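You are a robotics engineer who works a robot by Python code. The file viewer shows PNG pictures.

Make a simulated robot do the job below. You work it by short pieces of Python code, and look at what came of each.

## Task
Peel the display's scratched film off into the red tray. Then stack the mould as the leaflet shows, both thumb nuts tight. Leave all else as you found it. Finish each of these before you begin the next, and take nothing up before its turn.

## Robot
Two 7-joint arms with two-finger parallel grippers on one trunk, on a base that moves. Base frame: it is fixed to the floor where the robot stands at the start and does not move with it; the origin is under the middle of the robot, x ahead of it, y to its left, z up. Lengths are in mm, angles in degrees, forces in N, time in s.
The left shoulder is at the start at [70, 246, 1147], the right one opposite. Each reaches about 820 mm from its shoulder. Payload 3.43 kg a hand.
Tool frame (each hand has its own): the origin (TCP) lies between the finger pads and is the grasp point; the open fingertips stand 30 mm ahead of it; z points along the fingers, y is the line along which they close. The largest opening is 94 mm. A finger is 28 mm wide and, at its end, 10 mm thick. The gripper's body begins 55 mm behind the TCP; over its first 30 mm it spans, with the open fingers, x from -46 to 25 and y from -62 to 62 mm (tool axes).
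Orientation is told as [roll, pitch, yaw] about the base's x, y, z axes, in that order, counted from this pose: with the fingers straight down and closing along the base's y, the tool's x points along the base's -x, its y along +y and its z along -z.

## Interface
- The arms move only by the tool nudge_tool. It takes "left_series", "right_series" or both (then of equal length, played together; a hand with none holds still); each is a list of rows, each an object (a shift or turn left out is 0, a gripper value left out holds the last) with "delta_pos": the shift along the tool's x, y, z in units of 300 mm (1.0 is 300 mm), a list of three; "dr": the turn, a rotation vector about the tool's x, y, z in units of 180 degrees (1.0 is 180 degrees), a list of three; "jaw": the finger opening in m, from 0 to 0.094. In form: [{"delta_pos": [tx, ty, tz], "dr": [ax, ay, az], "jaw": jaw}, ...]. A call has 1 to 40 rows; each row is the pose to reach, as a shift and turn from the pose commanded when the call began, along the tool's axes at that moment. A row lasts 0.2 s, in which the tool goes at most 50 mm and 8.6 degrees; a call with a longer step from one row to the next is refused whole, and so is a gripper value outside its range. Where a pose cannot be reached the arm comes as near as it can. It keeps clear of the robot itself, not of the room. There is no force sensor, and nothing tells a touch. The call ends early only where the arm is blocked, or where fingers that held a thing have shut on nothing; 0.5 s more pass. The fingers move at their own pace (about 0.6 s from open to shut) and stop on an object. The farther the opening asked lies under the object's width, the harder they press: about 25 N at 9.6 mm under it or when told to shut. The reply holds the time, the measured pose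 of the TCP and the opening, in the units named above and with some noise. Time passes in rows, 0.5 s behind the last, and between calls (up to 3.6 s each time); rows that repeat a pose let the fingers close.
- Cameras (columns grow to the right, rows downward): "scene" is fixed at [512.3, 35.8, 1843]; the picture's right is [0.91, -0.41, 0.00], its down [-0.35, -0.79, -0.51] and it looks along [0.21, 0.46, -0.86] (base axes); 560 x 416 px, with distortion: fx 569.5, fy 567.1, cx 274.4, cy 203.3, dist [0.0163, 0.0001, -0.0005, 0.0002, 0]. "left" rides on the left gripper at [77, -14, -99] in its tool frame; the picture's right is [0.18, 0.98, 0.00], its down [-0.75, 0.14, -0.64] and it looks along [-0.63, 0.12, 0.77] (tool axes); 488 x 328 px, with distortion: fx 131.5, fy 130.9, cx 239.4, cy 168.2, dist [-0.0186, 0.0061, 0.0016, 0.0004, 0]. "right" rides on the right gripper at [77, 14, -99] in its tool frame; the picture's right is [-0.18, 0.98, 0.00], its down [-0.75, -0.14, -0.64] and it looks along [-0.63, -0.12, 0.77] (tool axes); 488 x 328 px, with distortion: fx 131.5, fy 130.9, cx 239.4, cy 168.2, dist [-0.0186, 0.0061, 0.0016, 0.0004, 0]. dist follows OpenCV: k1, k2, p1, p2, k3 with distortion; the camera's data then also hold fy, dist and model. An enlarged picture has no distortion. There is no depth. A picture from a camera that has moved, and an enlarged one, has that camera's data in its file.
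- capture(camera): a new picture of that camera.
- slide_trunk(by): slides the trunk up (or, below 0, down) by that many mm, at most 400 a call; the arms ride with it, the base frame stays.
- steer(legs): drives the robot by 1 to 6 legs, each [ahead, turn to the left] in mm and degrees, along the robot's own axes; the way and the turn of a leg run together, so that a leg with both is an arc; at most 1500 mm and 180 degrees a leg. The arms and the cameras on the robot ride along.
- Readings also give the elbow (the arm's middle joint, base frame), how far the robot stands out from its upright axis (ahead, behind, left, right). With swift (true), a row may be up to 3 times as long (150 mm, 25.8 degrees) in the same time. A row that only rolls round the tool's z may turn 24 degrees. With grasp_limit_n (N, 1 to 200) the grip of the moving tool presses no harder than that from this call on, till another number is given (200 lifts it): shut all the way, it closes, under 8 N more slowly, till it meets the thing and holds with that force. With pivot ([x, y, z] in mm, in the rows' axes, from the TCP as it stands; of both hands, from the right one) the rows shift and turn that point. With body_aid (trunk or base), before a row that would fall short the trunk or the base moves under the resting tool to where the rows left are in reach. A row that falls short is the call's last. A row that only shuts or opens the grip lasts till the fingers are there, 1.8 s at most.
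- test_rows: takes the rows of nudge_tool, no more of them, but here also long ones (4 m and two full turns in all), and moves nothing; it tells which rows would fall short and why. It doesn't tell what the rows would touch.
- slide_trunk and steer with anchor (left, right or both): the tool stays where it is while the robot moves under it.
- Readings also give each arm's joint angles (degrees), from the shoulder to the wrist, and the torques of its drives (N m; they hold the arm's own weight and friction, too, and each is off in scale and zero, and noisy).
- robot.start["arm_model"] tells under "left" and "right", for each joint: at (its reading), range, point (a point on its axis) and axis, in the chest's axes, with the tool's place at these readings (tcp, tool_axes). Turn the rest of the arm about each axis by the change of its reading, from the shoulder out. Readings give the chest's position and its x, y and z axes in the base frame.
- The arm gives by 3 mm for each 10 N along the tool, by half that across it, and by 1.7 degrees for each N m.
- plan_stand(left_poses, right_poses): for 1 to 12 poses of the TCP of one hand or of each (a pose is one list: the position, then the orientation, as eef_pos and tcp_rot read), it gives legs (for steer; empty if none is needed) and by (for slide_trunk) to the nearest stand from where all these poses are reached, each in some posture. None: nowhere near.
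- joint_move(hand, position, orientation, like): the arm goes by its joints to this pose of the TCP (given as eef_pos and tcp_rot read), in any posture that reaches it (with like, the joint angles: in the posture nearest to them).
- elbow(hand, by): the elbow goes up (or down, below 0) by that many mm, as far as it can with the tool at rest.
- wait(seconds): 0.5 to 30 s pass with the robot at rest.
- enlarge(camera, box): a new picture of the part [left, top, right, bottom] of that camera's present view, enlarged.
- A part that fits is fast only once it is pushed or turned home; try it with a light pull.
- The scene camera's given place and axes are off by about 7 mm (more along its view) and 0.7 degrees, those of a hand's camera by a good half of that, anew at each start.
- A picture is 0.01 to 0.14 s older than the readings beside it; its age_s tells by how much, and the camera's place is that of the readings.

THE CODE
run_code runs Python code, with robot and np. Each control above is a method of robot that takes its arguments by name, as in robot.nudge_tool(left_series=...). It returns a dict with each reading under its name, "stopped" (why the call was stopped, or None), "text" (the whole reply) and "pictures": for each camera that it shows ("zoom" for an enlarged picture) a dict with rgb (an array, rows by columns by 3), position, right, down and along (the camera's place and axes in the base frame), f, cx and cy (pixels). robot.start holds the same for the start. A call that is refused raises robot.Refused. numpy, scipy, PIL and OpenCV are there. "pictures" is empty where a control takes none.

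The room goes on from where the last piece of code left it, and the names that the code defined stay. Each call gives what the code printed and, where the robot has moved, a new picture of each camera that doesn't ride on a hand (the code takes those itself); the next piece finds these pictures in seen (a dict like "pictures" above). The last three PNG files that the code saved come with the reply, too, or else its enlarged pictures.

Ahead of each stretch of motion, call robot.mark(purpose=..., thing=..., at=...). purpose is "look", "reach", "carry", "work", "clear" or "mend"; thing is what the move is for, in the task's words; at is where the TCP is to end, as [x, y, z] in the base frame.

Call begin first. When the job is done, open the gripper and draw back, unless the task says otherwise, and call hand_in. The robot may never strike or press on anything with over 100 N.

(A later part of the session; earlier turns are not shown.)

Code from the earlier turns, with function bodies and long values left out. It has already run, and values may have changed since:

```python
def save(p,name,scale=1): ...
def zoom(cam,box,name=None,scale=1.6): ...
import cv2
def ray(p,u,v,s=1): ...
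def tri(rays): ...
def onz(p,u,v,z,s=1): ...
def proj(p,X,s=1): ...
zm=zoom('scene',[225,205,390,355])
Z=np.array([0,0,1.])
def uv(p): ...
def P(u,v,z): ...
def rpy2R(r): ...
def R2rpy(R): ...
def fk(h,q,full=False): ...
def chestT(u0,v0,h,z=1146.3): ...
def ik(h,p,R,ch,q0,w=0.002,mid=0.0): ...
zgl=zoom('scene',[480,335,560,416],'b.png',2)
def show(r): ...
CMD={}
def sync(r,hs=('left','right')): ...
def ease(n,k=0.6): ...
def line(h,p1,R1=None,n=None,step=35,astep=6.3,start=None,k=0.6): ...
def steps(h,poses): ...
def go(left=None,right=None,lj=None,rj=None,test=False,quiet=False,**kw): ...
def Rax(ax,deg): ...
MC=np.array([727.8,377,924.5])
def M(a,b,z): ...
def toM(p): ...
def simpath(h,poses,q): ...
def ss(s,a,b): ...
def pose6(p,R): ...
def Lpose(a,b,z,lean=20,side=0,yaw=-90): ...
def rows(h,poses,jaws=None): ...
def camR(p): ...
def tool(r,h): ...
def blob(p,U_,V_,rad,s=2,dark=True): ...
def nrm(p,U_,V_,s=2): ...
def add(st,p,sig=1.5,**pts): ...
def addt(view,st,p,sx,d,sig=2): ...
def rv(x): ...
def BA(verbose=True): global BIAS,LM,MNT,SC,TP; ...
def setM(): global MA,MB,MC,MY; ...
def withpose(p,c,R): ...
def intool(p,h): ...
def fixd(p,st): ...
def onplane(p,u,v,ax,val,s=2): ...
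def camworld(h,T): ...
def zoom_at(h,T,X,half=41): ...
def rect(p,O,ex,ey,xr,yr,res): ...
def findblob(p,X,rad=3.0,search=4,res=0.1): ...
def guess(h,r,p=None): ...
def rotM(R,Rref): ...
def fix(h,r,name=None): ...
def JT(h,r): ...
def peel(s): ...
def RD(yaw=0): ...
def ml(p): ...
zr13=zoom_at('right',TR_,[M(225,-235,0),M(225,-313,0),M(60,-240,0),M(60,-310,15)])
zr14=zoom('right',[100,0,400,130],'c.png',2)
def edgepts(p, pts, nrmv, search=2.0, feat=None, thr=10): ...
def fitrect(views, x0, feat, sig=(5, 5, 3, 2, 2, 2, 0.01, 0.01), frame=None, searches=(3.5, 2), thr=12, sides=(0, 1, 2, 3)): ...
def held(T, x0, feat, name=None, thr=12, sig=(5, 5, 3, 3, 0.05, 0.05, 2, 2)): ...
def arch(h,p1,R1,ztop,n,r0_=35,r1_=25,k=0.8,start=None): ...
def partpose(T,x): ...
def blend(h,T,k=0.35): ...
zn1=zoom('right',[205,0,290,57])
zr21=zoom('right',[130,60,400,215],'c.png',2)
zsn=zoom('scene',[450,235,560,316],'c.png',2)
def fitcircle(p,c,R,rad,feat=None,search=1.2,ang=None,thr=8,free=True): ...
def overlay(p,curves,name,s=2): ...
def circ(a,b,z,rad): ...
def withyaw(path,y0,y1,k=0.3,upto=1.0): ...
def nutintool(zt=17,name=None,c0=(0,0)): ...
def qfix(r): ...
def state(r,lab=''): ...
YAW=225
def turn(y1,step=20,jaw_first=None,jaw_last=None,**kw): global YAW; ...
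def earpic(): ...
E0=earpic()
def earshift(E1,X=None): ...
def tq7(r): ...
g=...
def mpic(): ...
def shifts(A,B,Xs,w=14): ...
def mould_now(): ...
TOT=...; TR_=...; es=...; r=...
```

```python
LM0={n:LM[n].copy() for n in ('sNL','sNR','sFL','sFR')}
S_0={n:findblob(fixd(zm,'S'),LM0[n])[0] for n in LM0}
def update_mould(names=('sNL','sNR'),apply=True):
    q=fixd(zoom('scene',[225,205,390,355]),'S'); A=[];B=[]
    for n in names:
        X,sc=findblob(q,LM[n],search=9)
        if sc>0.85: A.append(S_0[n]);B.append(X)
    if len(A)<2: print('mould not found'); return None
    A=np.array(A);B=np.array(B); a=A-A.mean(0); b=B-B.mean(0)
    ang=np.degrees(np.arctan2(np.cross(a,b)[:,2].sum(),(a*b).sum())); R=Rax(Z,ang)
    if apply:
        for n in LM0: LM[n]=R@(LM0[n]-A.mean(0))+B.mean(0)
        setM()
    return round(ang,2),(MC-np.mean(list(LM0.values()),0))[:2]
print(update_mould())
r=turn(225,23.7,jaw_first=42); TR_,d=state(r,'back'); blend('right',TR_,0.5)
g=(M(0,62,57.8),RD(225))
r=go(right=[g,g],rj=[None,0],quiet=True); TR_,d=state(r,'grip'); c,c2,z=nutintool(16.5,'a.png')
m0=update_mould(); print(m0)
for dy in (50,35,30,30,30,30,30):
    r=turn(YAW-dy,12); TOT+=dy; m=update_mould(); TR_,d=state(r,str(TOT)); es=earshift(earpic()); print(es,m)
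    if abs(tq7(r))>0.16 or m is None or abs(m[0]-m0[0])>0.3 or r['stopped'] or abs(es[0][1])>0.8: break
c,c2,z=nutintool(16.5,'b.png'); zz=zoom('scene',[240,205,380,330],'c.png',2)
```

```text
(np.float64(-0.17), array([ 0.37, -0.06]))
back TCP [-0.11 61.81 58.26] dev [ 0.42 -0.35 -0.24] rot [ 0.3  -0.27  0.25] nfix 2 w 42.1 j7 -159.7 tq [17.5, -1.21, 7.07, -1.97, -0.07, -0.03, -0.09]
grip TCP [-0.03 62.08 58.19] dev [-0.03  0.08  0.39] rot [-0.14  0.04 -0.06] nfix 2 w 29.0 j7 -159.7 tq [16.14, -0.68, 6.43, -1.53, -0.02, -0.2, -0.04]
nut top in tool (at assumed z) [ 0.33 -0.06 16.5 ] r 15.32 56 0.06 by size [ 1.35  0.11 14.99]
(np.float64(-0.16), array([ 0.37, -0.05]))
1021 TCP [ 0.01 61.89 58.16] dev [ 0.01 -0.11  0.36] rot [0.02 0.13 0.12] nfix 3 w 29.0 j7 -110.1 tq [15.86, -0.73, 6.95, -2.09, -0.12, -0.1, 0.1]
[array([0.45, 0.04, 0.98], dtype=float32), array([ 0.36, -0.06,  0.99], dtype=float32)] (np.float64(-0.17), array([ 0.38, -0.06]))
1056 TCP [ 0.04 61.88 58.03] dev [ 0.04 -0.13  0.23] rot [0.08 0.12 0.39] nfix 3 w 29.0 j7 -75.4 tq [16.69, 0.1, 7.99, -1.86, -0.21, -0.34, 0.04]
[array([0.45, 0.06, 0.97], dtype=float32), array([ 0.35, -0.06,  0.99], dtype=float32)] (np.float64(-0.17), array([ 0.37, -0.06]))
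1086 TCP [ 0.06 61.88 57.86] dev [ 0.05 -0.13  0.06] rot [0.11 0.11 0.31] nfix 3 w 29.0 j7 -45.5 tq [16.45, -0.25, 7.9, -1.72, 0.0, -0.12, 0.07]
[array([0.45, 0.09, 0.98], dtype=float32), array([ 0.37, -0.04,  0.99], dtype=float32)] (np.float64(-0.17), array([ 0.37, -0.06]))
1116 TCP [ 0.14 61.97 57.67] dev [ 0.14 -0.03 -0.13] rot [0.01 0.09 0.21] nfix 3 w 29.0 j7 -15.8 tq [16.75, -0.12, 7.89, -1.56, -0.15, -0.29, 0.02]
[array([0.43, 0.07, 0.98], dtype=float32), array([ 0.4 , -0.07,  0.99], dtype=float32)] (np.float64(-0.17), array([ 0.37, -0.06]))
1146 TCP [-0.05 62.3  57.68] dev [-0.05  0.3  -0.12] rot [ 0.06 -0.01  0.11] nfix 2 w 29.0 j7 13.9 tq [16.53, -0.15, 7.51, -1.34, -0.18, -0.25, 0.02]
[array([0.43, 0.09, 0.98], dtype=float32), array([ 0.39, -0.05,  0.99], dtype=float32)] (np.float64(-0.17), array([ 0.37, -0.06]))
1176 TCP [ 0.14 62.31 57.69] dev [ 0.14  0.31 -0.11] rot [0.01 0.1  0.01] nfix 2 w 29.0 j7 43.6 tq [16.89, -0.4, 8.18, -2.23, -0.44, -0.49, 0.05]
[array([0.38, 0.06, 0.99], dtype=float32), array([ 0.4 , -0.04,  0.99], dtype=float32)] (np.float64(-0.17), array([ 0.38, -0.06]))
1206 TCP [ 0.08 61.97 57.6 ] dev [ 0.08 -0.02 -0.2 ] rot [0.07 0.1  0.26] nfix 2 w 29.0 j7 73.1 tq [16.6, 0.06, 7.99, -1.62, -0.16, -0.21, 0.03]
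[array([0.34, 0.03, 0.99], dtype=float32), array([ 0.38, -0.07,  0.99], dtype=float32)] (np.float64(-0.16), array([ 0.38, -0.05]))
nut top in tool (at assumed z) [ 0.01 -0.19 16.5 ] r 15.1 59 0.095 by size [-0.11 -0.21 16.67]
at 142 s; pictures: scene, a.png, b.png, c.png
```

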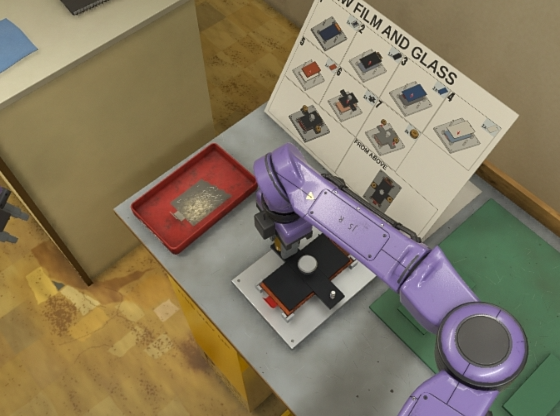

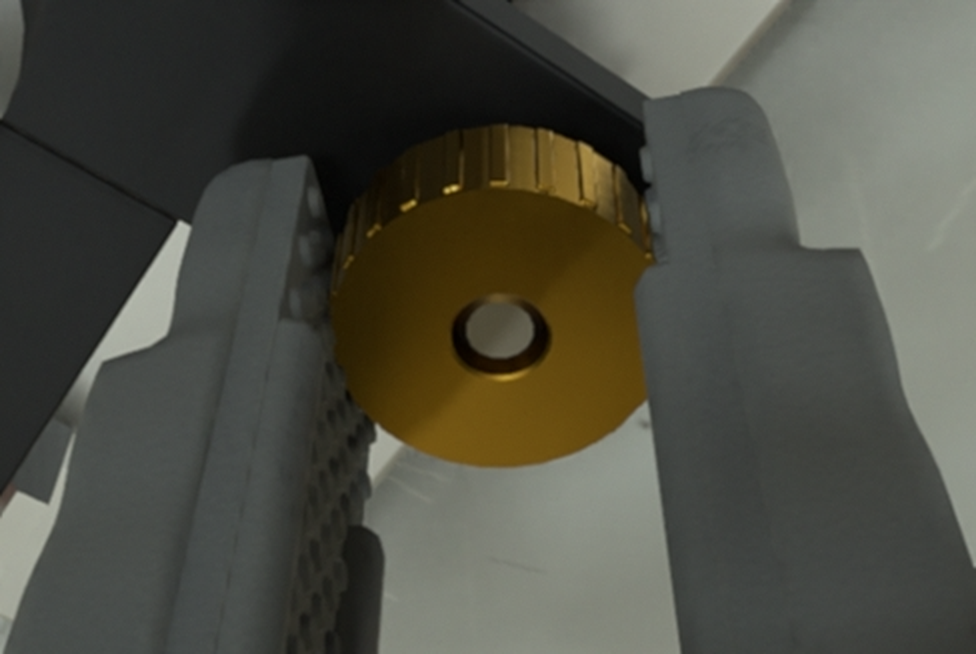

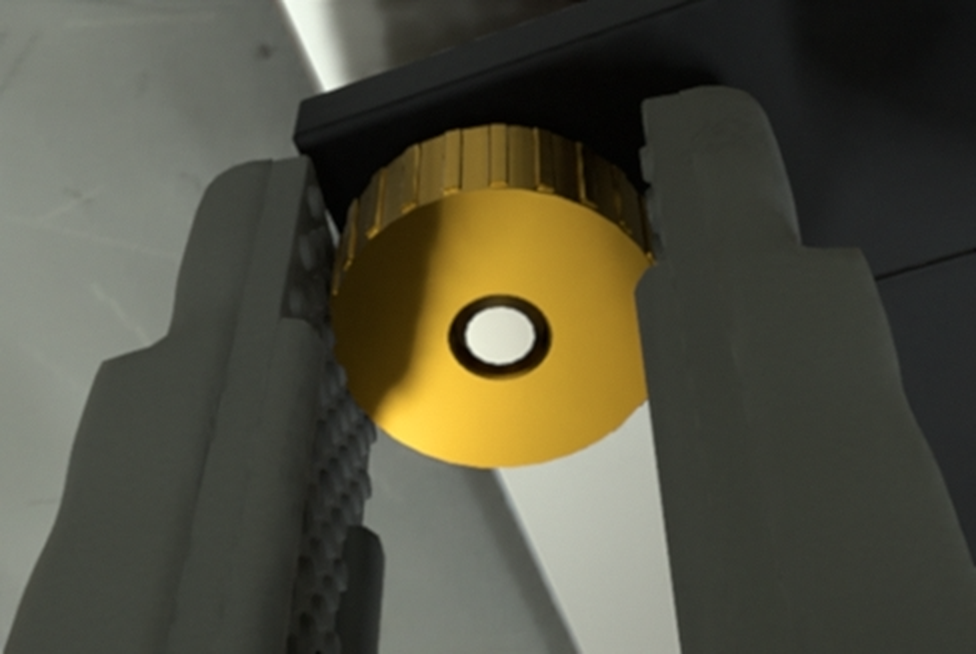

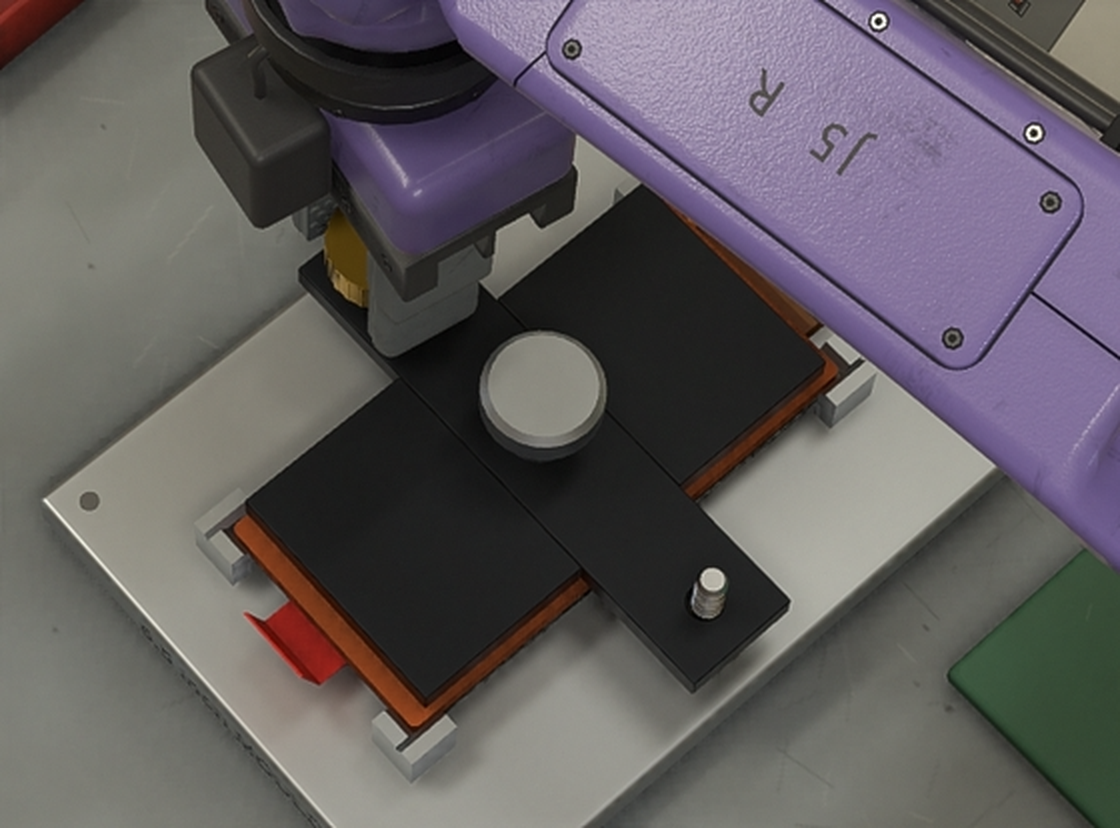

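```python
for dy in (30,30,32):
    r=turn(YAW-dy,12); TOT+=dy; m=update_mould(); TR_,d=state(r,str(TOT)); es=earshift(earpic()); print(es,m)
    if abs(tq7(r))>0.16 or m is None or abs(m[0]-m0[0])>0.3 or r['stopped'] or abs(es[0][1])>0.8: break
c,c2,z=nutintool(16.5,'b.png'); zz=zoom('scene',[240,205,380,330],'c.png',2)
zE=zoom('right',[140,20,380,190],'a.png',2)
```

```text
1236 TCP [ 0.   61.99 57.42] dev [ 0.01 -0.   -0.38] rot [0.09 0.04 0.17] nfix 2 w 29.0 j7 102.5 tq [16.2, 0.72, 7.29, -1.83, -0.46, 0.06, 0.08]
[array([0.29, 0.05, 0.99], dtype=float32), array([ 0.4 , -0.09,  0.99], dtype=float32)] (np.float64(-0.17), array([ 0.38, -0.04]))
1266 TCP [-0.01 62.05 57.27] dev [-0.01  0.07 -0.53] rot [ 0.01  0.02 -0.06] nfix 2 w 29.0 j7 132.0 tq [16.87, -0.08, 7.9, -1.33, -0.18, -0.2, 0.04]
[array([0.23, 0.04, 0.99], dtype=float32), array([ 0.47, -0.18,  0.98], dtype=float32)] (np.float64(-0.16), array([ 0.38, -0.04]))
1298 TCP [-0.03 61.99 57.1 ] dev [-0.03 -0.   -0.7 ] rot [ 0.1  -0.    0.03] nfix 3 w 29.0 j7 163.2 tq [16.35, 0.64, 8.25, -0.49, -0.15, -0.17, 0.05]
[array([0.28, 0.01, 0.99], dtype=float32), array([ 0.41, -0.08,  0.99], dtype=float32)] (np.float64(-0.16), array([ 0.38, -0.04]))
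nut top in tool (at assumed z) [ 0.33  0.02 16.5 ] r 15.3 61 0.07 by size [ 1.22  0.16 15.18]
at 145 s; pictures: scene, b.png, c.png, a.png
```

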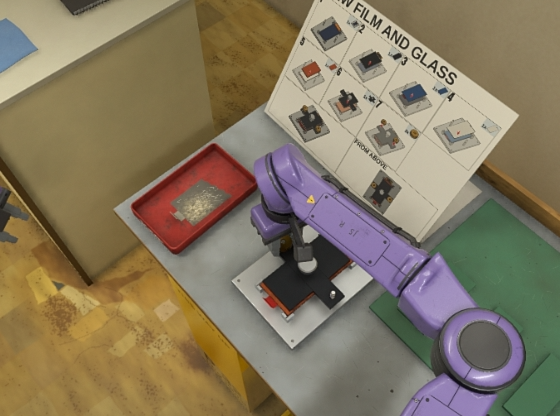

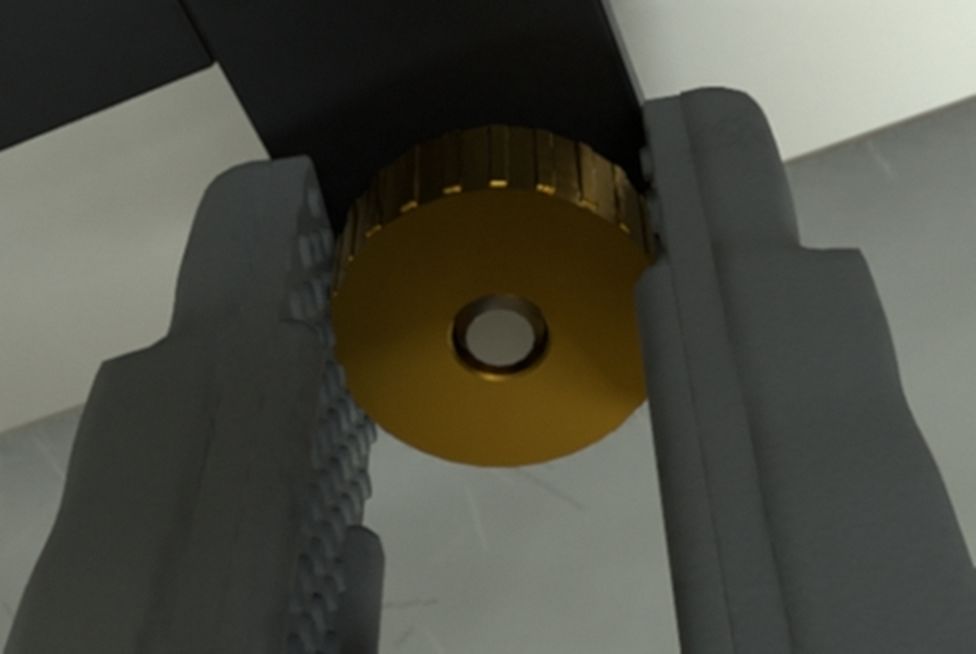

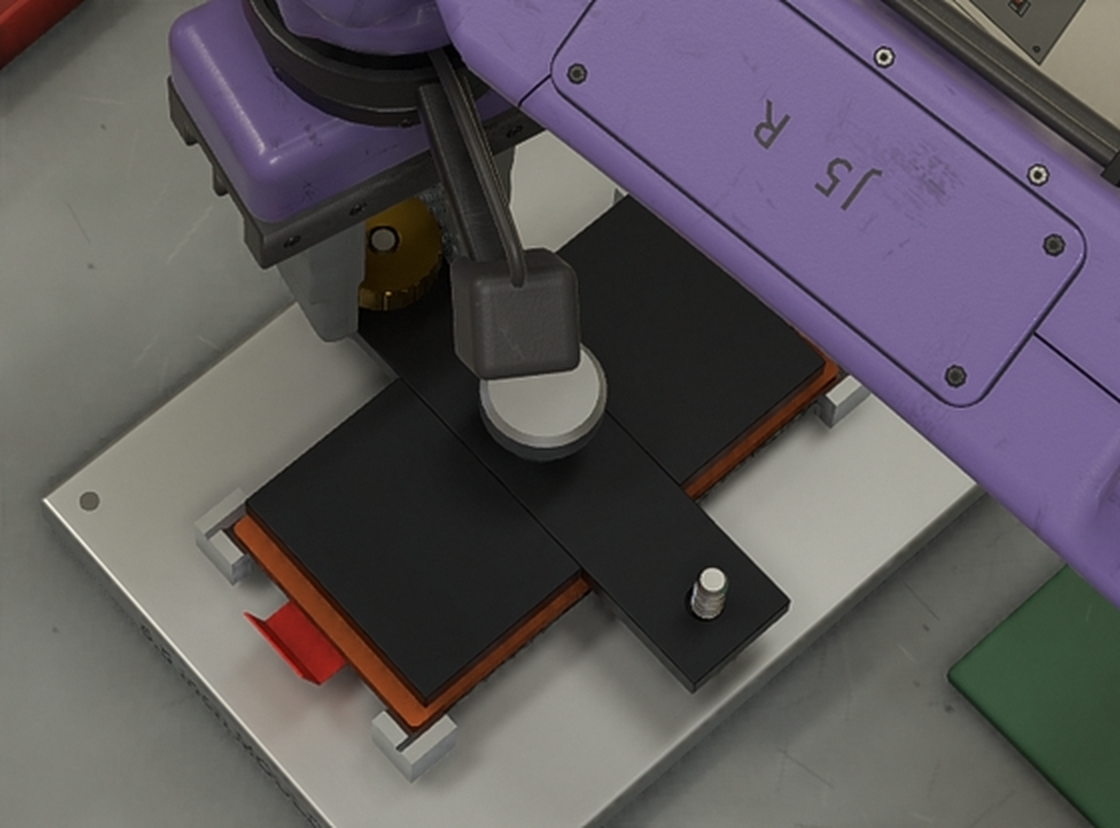

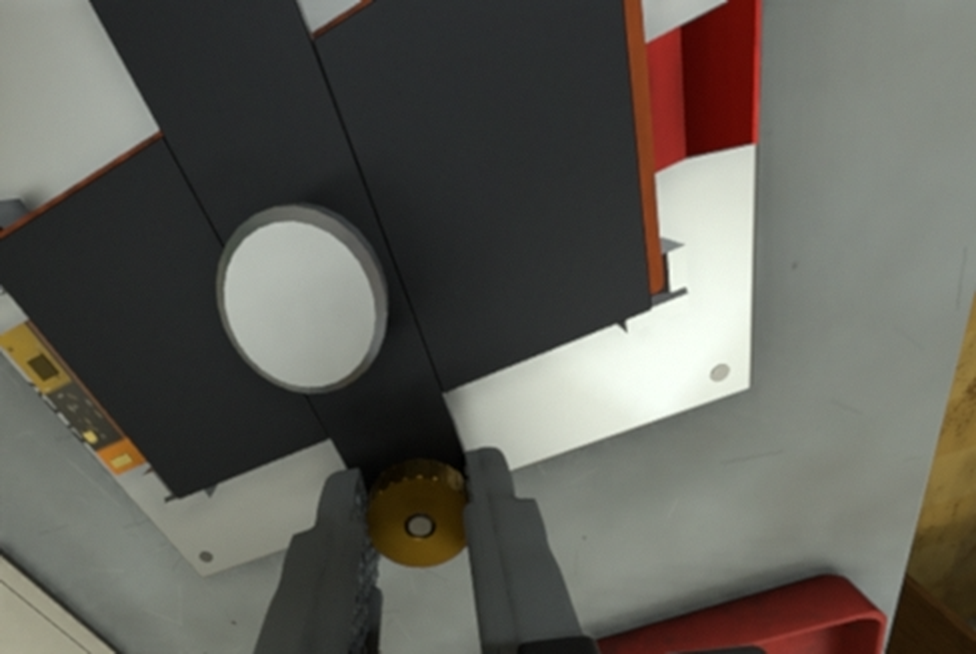

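```python
qE=withpose(zE,*camworld('right',TR_)); qS=fixd(zz,'S')
for a,b in (((443,391),(399,379)),((651,308),(247,505)),((330,438),(499,301)),((313,36),(583,568))):
    x,e=tri([ray(qE,*a,2),ray(qS,*b,2)]); print(toM(x),e)
for z in (24,25,26): print(z,toM(onz(qE,443,391,MC[2]+z,2)),toM(onz(qE,313,36,MC[2]+z,2)),toM(onz(qE,330,438,MC[2]+z,2)),toM(onz(qE,163,137,MC[2]+z,2)))
q1=fixd(zn1,'R11')
print('bore top',toM(onz(q1,503,66,MC[2]+7.2,2)),toM(onz(q1,502,210,MC[2]+7.2,2)))
for z in (-4,-6,-8,-10): print(z,toM(onz(q1,499,117,MC[2]+z,2)))
# specks on the mat
print(toM(tri([ray(fixd(zsn,'S'),506,695,2),ray(fixd(zr14,'R6'),220,25,2)])[0]),toM(tri([ray(fixd(zgl,'S'),620,96,2),ray(fixd(zr13,'R6'),668,243,2)])[0]),toM(tri([ray(fixd(zsn,'S'),913,98,2),ray(fixd(zr21,'R12'),151,173,2)])[0]))
```

```text
[-17.4   35.37  22.73] [0.18 0.18]
[-70.1   34.78  23.29] [0.37 0.37]
[11.22 29.52 39.75] [0.24 0.24]
[-17.48 -34.51  24.57] [0.34 0.34]
24 [-17.53  34.73  24.  ] [-17.73 -34.45  24.  ] [16.4  35.12 24.  ] [ 16.76 -33.85  24.  ]
25 [-17.62  34.38  25.  ] [-17.82 -34.28  25.  ] [16.05 34.76 25.  ] [ 16.41 -33.69  25.  ]
26 [-17.71  34.02  26.  ] [-17.9 -34.1  26. ] [15.71 34.41 26.  ] [ 16.06 -33.52  26.  ]
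bore top [ 251.38 -171.49    7.2 ] [ 242.57 -170.19    7.2 ]
-4 [ 250.46 -171.44   -4.  ]
-6 [ 250.83 -171.57   -6.  ]
-8 [ 251.2 -171.7   -8. ]
-10 [ 251.57 -171.83  -10.  ]
[ 265.78 -233.27  -54.23] [ 183.1  -313.81   -7.72] [ 361.98 -227.06   -9.09]
at 145 s; pictures: none, as the robot has not moved
```

```python
r=turn(170,23,jaw_first=42); TR_,d=state(r,'back'); blend('right',TR_,0.4)
g=(M(0,62,57.0),RD(170))
r=go(right=[g,g],rj=[None,0],quiet=True); TR_,d=state(r,'grip'); c,c2,zg=nutintool(16.5,'a.png')
m0=update_mould(); print(m0)
for dy in (100,25,20,20,20,20):
    r=turn(YAW-dy,13); TOT+=dy; m=update_mould(); TR_,d=state(r,str(TOT)); es=earshift(earpic()); print(es,m)
    if abs(tq7(r))>0.16 or m is None or abs(m[0]-m0[0])>0.3 or r['stopped'] or abs(es[0][1])>0.8: break
c,c2,z=nutintool(16.5,'b.png'); zz=zoom('scene',[240,205,380,330],'c.png',2)
```

```text
back TCP [-0.17 62.17 57.42] dev [-0.17  0.18 -0.38] rot [-0.05 -0.15  0.27] nfix 2 w 41.9 j7 -105.2 tq [17.07, -1.25, 7.08, -1.96, 0.02, 0.0, -0.03]
grip TCP [ 0.05 61.93 57.49] dev [ 0.05 -0.07  0.49] rot [-0.07 -0.06  0.13] nfix 2 w 28.9 j7 -105.0 tq [16.81, -0.76, 7.37, -2.19, -0.02, -0.25, -0.07]
nut top in tool (at assumed z) [ 0.64 -0.02 16.5 ] r 15.3 54 0.039 by size [ 1.53  0.13 15.18]
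(np.float64(-0.17), array([ 0.37, -0.04]))
1398 TCP [ 0.19 61.89 57.02] dev [ 0.21 -0.11  0.02] rot [-0.06  0.23  0.18] nfix 3 w 28.9 j7 -6.0 tq [16.87, 0.81, 7.39, -2.6, -0.42, -0.17, 0.03]
[array([0.36, 0.02, 0.99], dtype=float32), array([ 0.27, -0.17,  0.99], dtype=float32)] (np.float64(-0.18), array([ 0.38, -0.05]))
1423 TCP [-0.08 62.14 56.9 ] dev [-0.07  0.15 -0.1 ] rot [0.01 0.1  0.13] nfix 2 w 28.9 j7 18.8 tq [16.65, 0.17, 7.44, -2.26, -0.55, 0.02, 0.06]
[array([0.36, 0.05, 0.99], dtype=float32), array([ 0.31, -0.18,  0.99], dtype=float32)] (np.float64(-0.18), array([ 0.38, -0.04]))
1443 TCP [-0.02 62.18 56.92] dev [ 0.    0.18 -0.08] rot [0.05 0.13 0.17] nfix 2 w 28.9 j7 38.6 tq [16.16, 0.36, 7.75, -1.75, -0.25, -0.15, 0.06]
[array([0.31, 0.01, 0.99], dtype=float32), array([ 0.29, -0.17,  0.99], dtype=float32)] (np.float64(-0.18), array([ 0.39, -0.04]))
1463 TCP [-0.08 61.99 56.92] dev [-0.05  0.   -0.08] rot [0.13 0.13 0.04] nfix 4 w 28.9 j7 58.3 tq [17.36, 0.19, 7.75, -1.95, -0.44, -0.12, 0.07]
[array([ 0.25, -0.  ,  0.99], dtype=float32), array([ 0.29, -0.15,  0.99], dtype=float32)] (np.float64(-0.18), array([ 0.39, -0.03]))
1483 TCP [-0.02 61.96 56.91] dev [-0.   -0.03 -0.09] rot [0.18 0.09 0.13] nfix 2 w 28.9 j7 78.1 tq [16.04, 0.99, 7.48, -1.9, -0.65, 0.1, -0.02]
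[array([0.23, 0.03, 0.99], dtype=float32), array([ 0.3 , -0.17,  0.99], dtype=float32)] (np.float64(-0.17), array([ 0.39, -0.04]))
1503 TCP [-0.05 62.06 56.73] dev [-0.02  0.08 -0.27] rot [0.17 0.04 0.18] nfix 2 w 28.9 j7 97.7 tq [16.33, 1.5, 7.61, -1.53, -0.62, -0.13, -0.01]
[array([0.24, 0.06, 0.99], dtype=float32), array([ 0.27, -0.15,  0.99], dtype=float32)] (np.float64(-0.17), array([ 0.39, -0.03]))
nut top in tool (at assumed z) [ 0.13  0.05 16.5 ] r 15.0 60 0.039 by size [-0.51 -0.05 17.45]
at 156 s; pictures: scene, a.png, b.png, c.png
```

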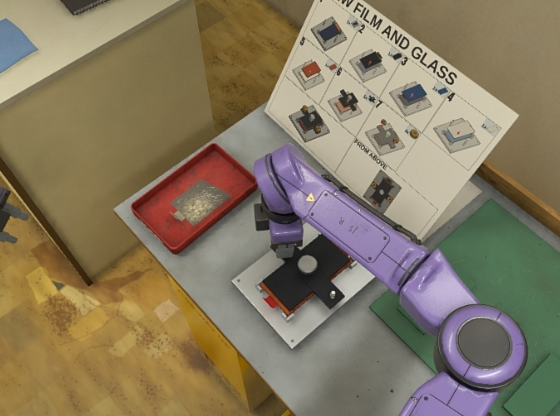

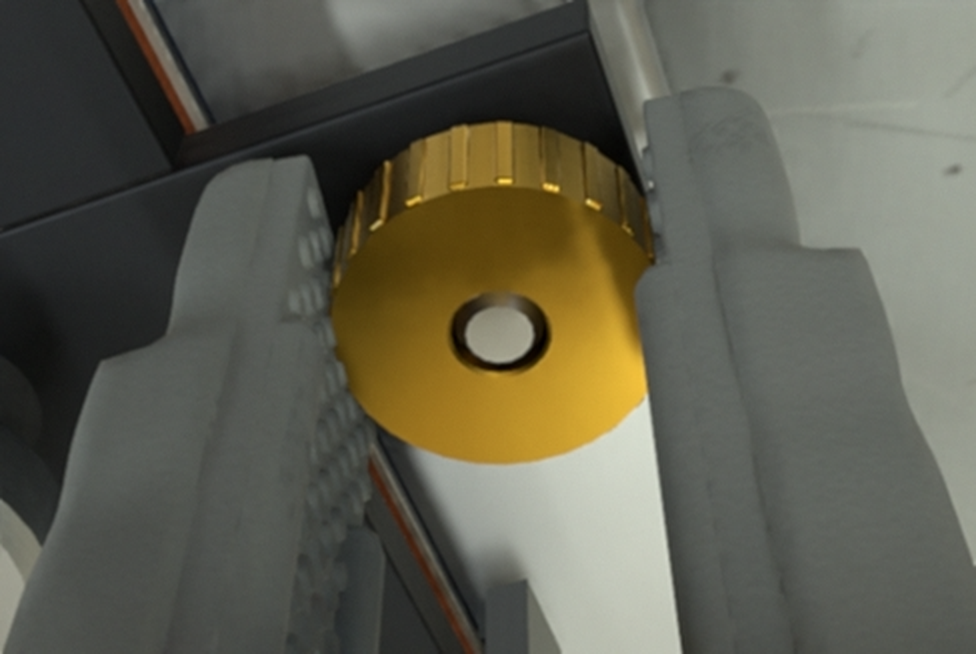

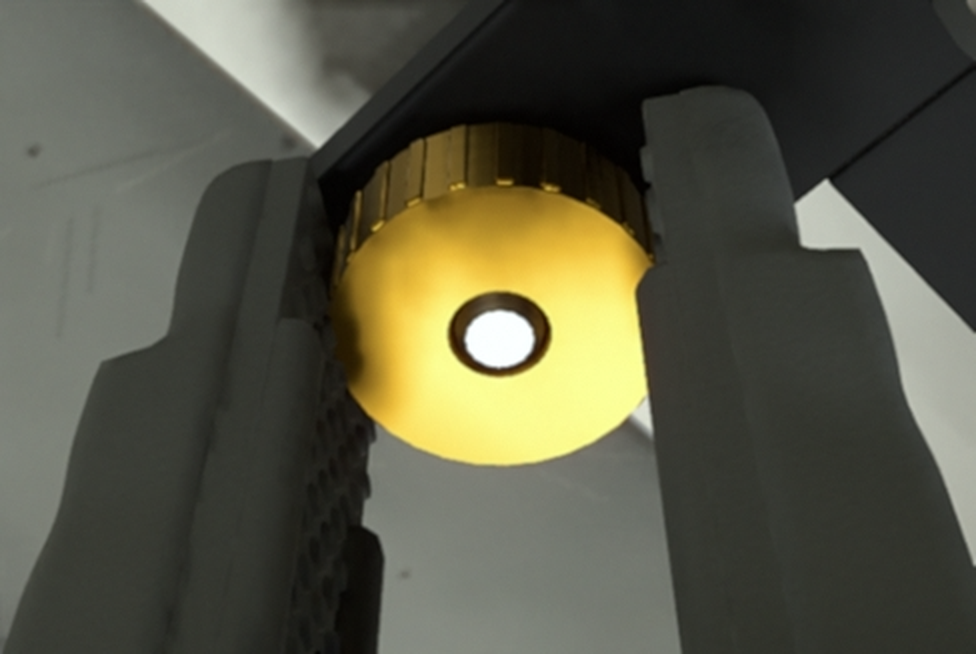

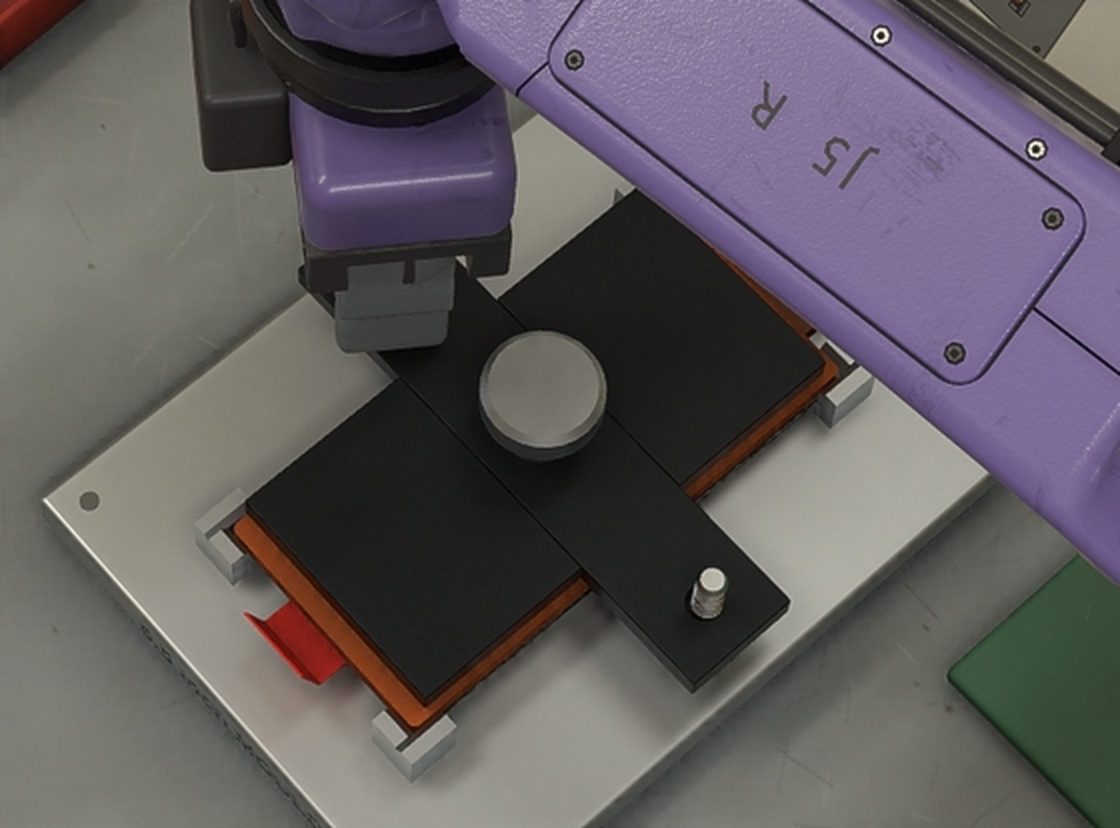

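```python
for dy in (33,33):
    r=turn(YAW-dy,12); TOT+=dy; m=update_mould(); TR_,d=state(r,str(TOT)); es=earshift(earpic()); print(es,m)
    if abs(tq7(r))>0.16 or m is None or abs(m[0]-m0[0])>0.3 or r['stopped'] or abs(es[0][1])>0.8: break
c,c2,z=nutintool(16.5,'b.png'); zz=zoom('scene',[240,205,380,330],'c.png',2)
pl_=robot.capture(camera='left')['pictures']['left']; save(pl_,'a.png',2)
```

```text
1536 TCP [-0.18 62.11 56.7 ] dev [-0.15  0.13 -0.3 ] rot [ 0.14 -0.12  0.03] nfix 2 w 28.9 j7 130.4 tq [17.89, 1.16, 8.56, -1.42, -0.8, -0.11, -0.02]
[array([ 0.41, -0.41,  0.98], dtype=float32), array([ 0.44, -0.49,  0.97], dtype=float32)] (np.float64(-0.17), array([ 0.39, -0.03]))
1569 TCP [-0.09 62.14 56.47] dev [-0.07  0.16 -0.53] rot [ 0.1  -0.18  0.15] nfix 3 w 28.9 j7 162.5 tq [17.63, 1.91, 8.16, -1.52, -0.62, -0.05, 0.08]
[array([ 0.56, -1.  ,  1.  ], dtype=float32), array([ 0.54, -0.62,  1.  ], dtype=float32)] (np.float64(-0.17), array([ 0.39, -0.02]))
nut top in tool (at assumed z) [ 0.26  0.04 16.5 ] r 14.89 60 0.05 by size [-0.92 -0.15 18.24]
at 158 s; pictures: scene, b.png, c.png, a.png
```

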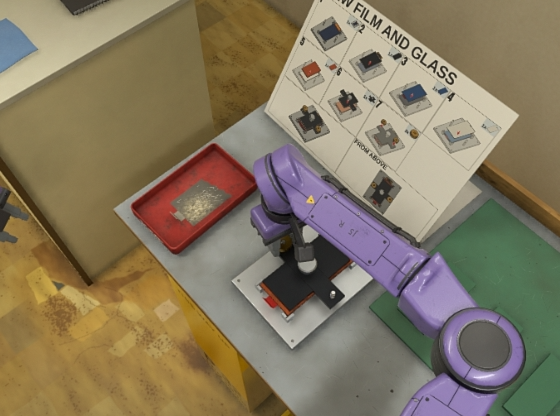

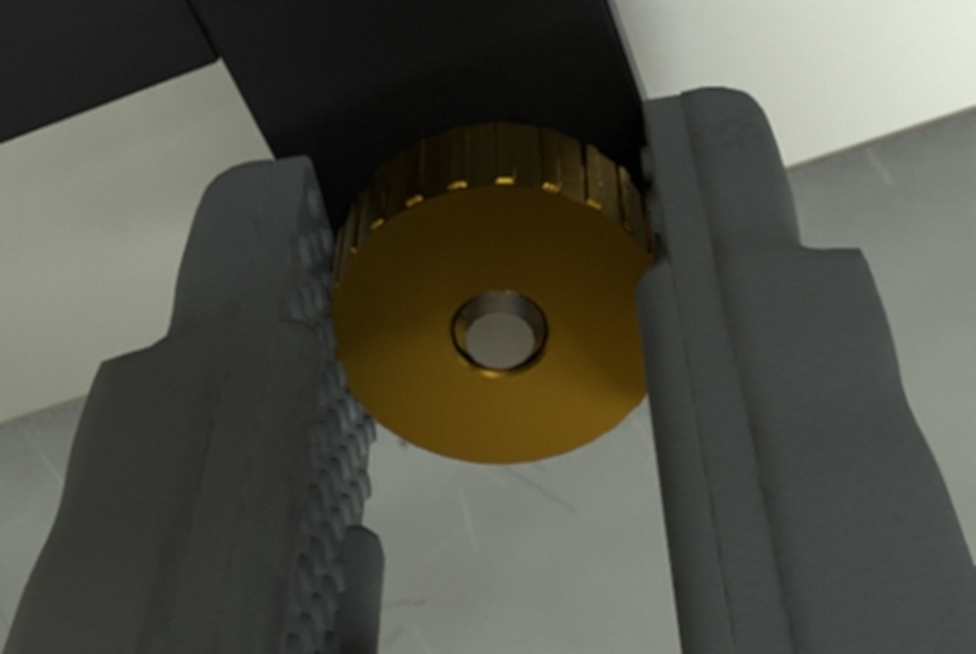

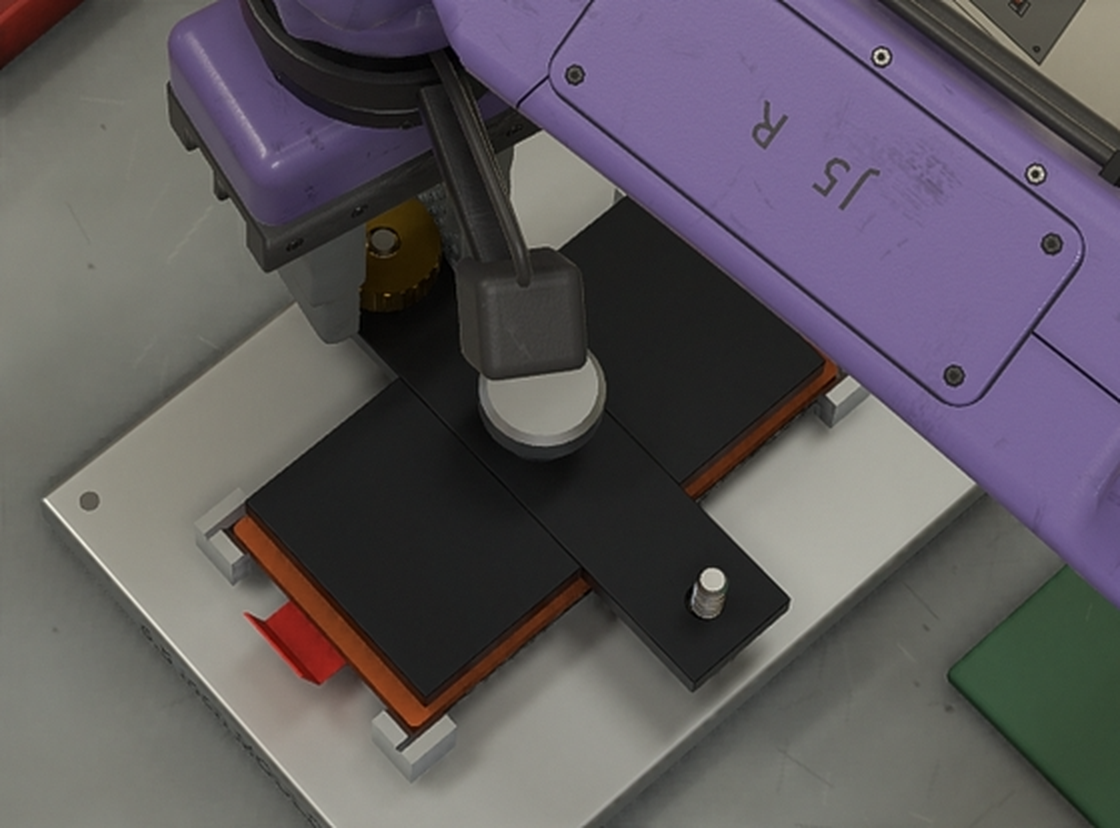

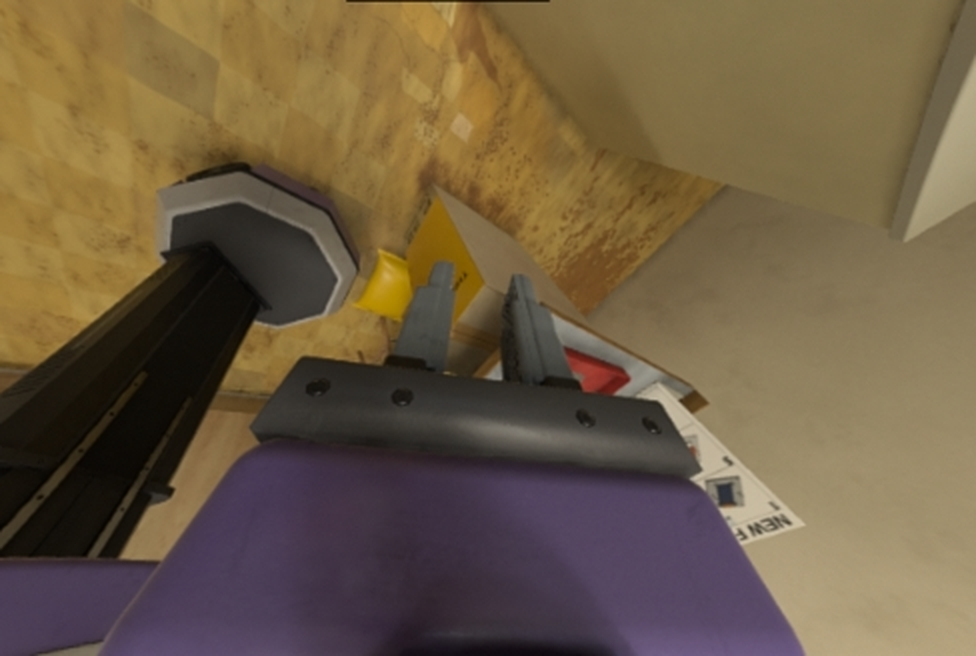

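```python
N2=np.array([719.05,369.69,915.7])+Rax(Z,16.479)@np.array([295.8,-453.6,0])
g=(N2+Z*24.3,RD(72))
robot.mark(purpose='reach',thing='the second thumb nut',at=ml(g[0]))
pr=withyaw(arch('right',g[0],RD(),108,24,r0_=22,r1_=35,k=0.9),YAW,72,0.3); print(steps('right',pr)); print(np.array([toM(p) for p,_ in pr[:7]]))
go(right=pr+[(g[0]+Z*70,RD(80)),(M(0,-62,100),RD(215)),(M(0,-62,60),RD(222))]+[(M(0,-62,58),RD(y)) for y in (150,80,10,-50,-102)],test=True)
r=go(right=[tuple(CMD['right'])]+pr,rj=[46]+[None]*24); RD30=r
TR_,pr_=fix('right',r)
c,c2,_=nutintool(toM(TR_[0])[2]-7.2,'b.png')
zs10=zoom('scene',[245,222,375,330],'a.png',2)
```

```text
(np.float64(42.239789861150925), np.float64(8.282074652777807))
[[ -0.03  61.98  63.11]
 [ -0.03  61.98  75.25]
 [  0.89  60.4   92.51]
 [ 10.43  43.85 103.48]
 [ 23.72  20.81 107.32]
 [ 39.08  -5.81 108.  ]
 [ 56.08 -35.28 108.  ]]
every row is in reach
right meas-cmd [ 0.43 -1.13 -0.3 ] [0.01 0.3  0.09]
t 163.4 stopped None
left [292.3, 619.6, 1020.3] [16.2, -1.2, -47.1] 30.1 q [115.5, 65.0, 69.4, 109.5, -59.0, -87.8, -40.0] tq [9.18, -2.65, 5.72, -1.49, -0.09, 0.18, -0.07]
right [1131.8, 17.5, 939.7] [-0.3, 0.0, -91.6] 45.9 q [114.6, 81.8, 54.2, 46.6, 68.8, 101.7, -94.7] tq [9.43, -7.48, 5.44, -0.88, -0.07, -0.21, -0.09]
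base [289.7, 33.3, 62.0] chest [286.3, 30.5, 1147.1]
right TCP in mould [ 296.65 -453.59   24.24] cmd [ 296.8  -452.58   24.3 ] rot-cmd [0.09 0.24 0.01]
nut top in tool (at assumed z) [ 0.63 -1.71 17.04] r 15.44 62 0.067 by size [ 2.21 -1.41 14.69]
at 163 s; pictures: scene, b.png, a.png
```

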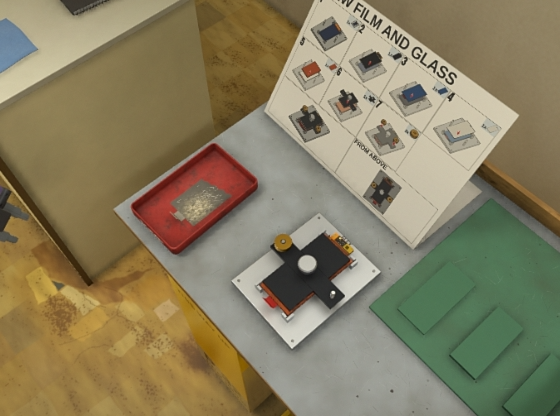

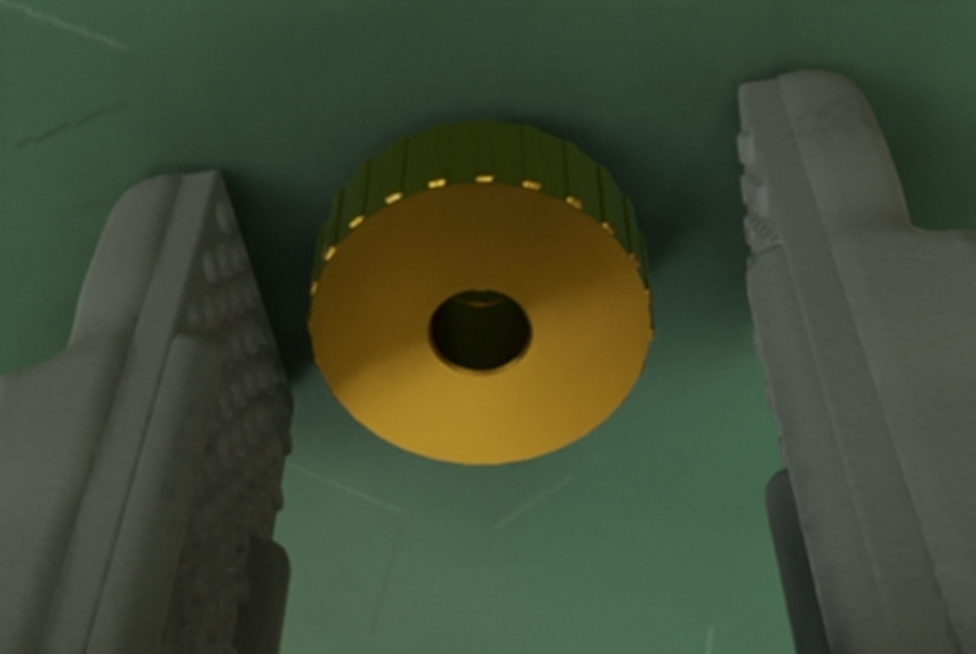

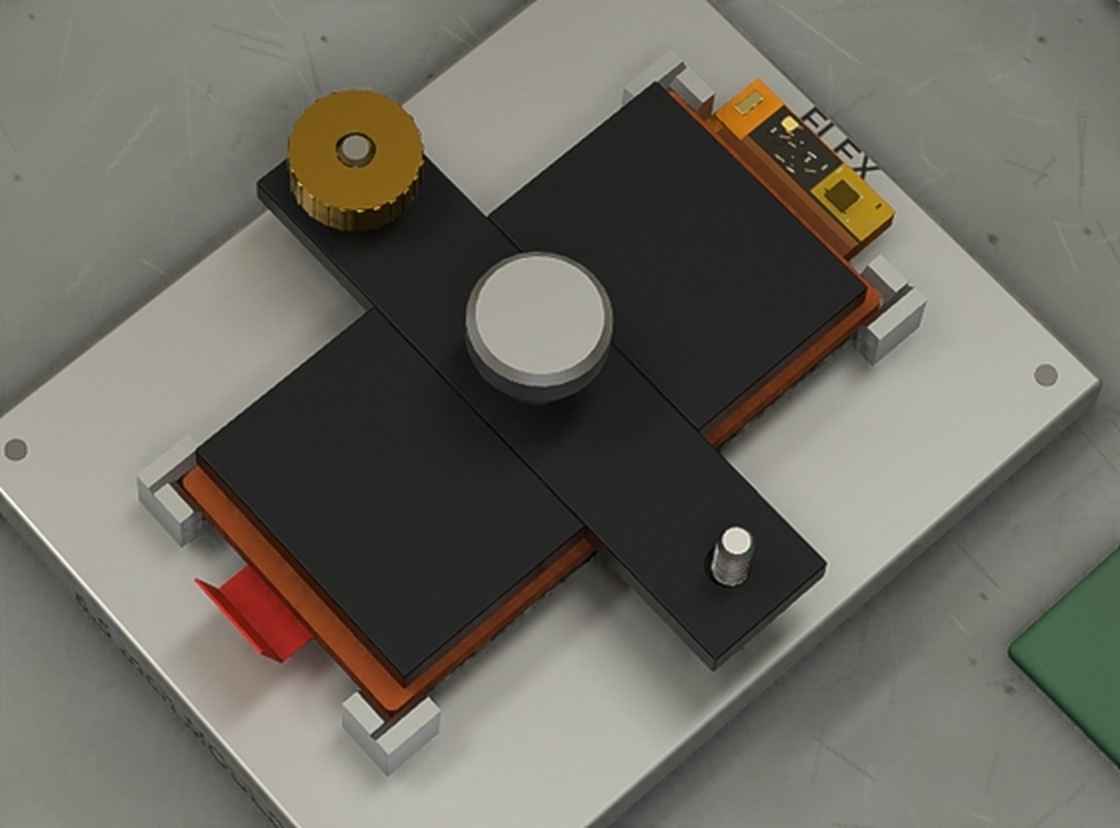

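```python
print(update_mould(('sNL','sNR','sFR','sFL')))
g=(CMD['right'][0]+CMD['right'][1]@np.array([0.6,-1.5,0]),CMD['right'][1])
r=go(right=[g,g],rj=[None,0],quiet=True); print(r['right_gripper_width']); assert 26<r['right_gripper_width']<31
robot.mark(purpose='carry',thing='the second thumb nut, onto the right stud',at=ml(M(0,-62,61)))
pr=withyaw(arch('right',M(0,-62,80),RD(),100,20,r0_=45,r1_=14,k=0.92),72,222,0.25); print(steps('right',pr))
r=go(right=pr); RD31=r; YAW=222
TR_,pr_=fix('right',r)
c,c2,z=nutintool(17)
overlay(withpose(z,*camworld('right',TR_)),[circ(0,-62,24,4),circ(0,-62,40.6,3)],'b.png')
print(toM(TR_[0]+TR_[1]@c))
zz=zoom('scene',[290,250,383,319],'c.png',2)
```

```text
(np.float64(-0.18), array([ 0.36, -0.03]))
28.4
(np.float64(40.42180187679284), np.float64(8.428125000000025))
right meas-cmd [ 0.39  1.74 -0.  ] [-0.36 -0.01  0.1 ]
t 168.6 stopped None
left [292.4, 619.4, 1020.5] [16.2, -1.1, -47.1] 30.1 q [115.5, 65.0, 69.3, 109.5, -59.1, -87.7, -40.0] tq [9.04, -2.27, 5.81, -1.35, -0.11, 0.2, -0.06]
right [737.2, 311.9, 995.7] [-0.2, 0.3, 58.4] 28.4 q [118.2, 63.0, 64.4, 113.9, 69.3, 102.8, -160.8] tq [13.2, -3.66, 7.64, -0.79, -0.15, -0.12, -0.06]
base [289.7, 33.3, 62.0] chest [288.1, 31.1, 1148.7]
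right fix ['sNL', 'sNR'] [ 0.22  0.43  0.19 -0.02 -0.01 -0.2 ] cost 3.7
right TCP in mould [  1.02 -62.08  80.69] cmd [  0. -62.  80.] rot-cmd [-0.31  0.03 -0.17]
nut top in tool (at assumed z) [ 0.58 -0.03 17.  ] r 15.43 54 0.063 by size [ 2.14  0.23 14.68]
[  0.6  -62.58  63.69]
at 169 s; pictures: scene, b.png, c.png
```

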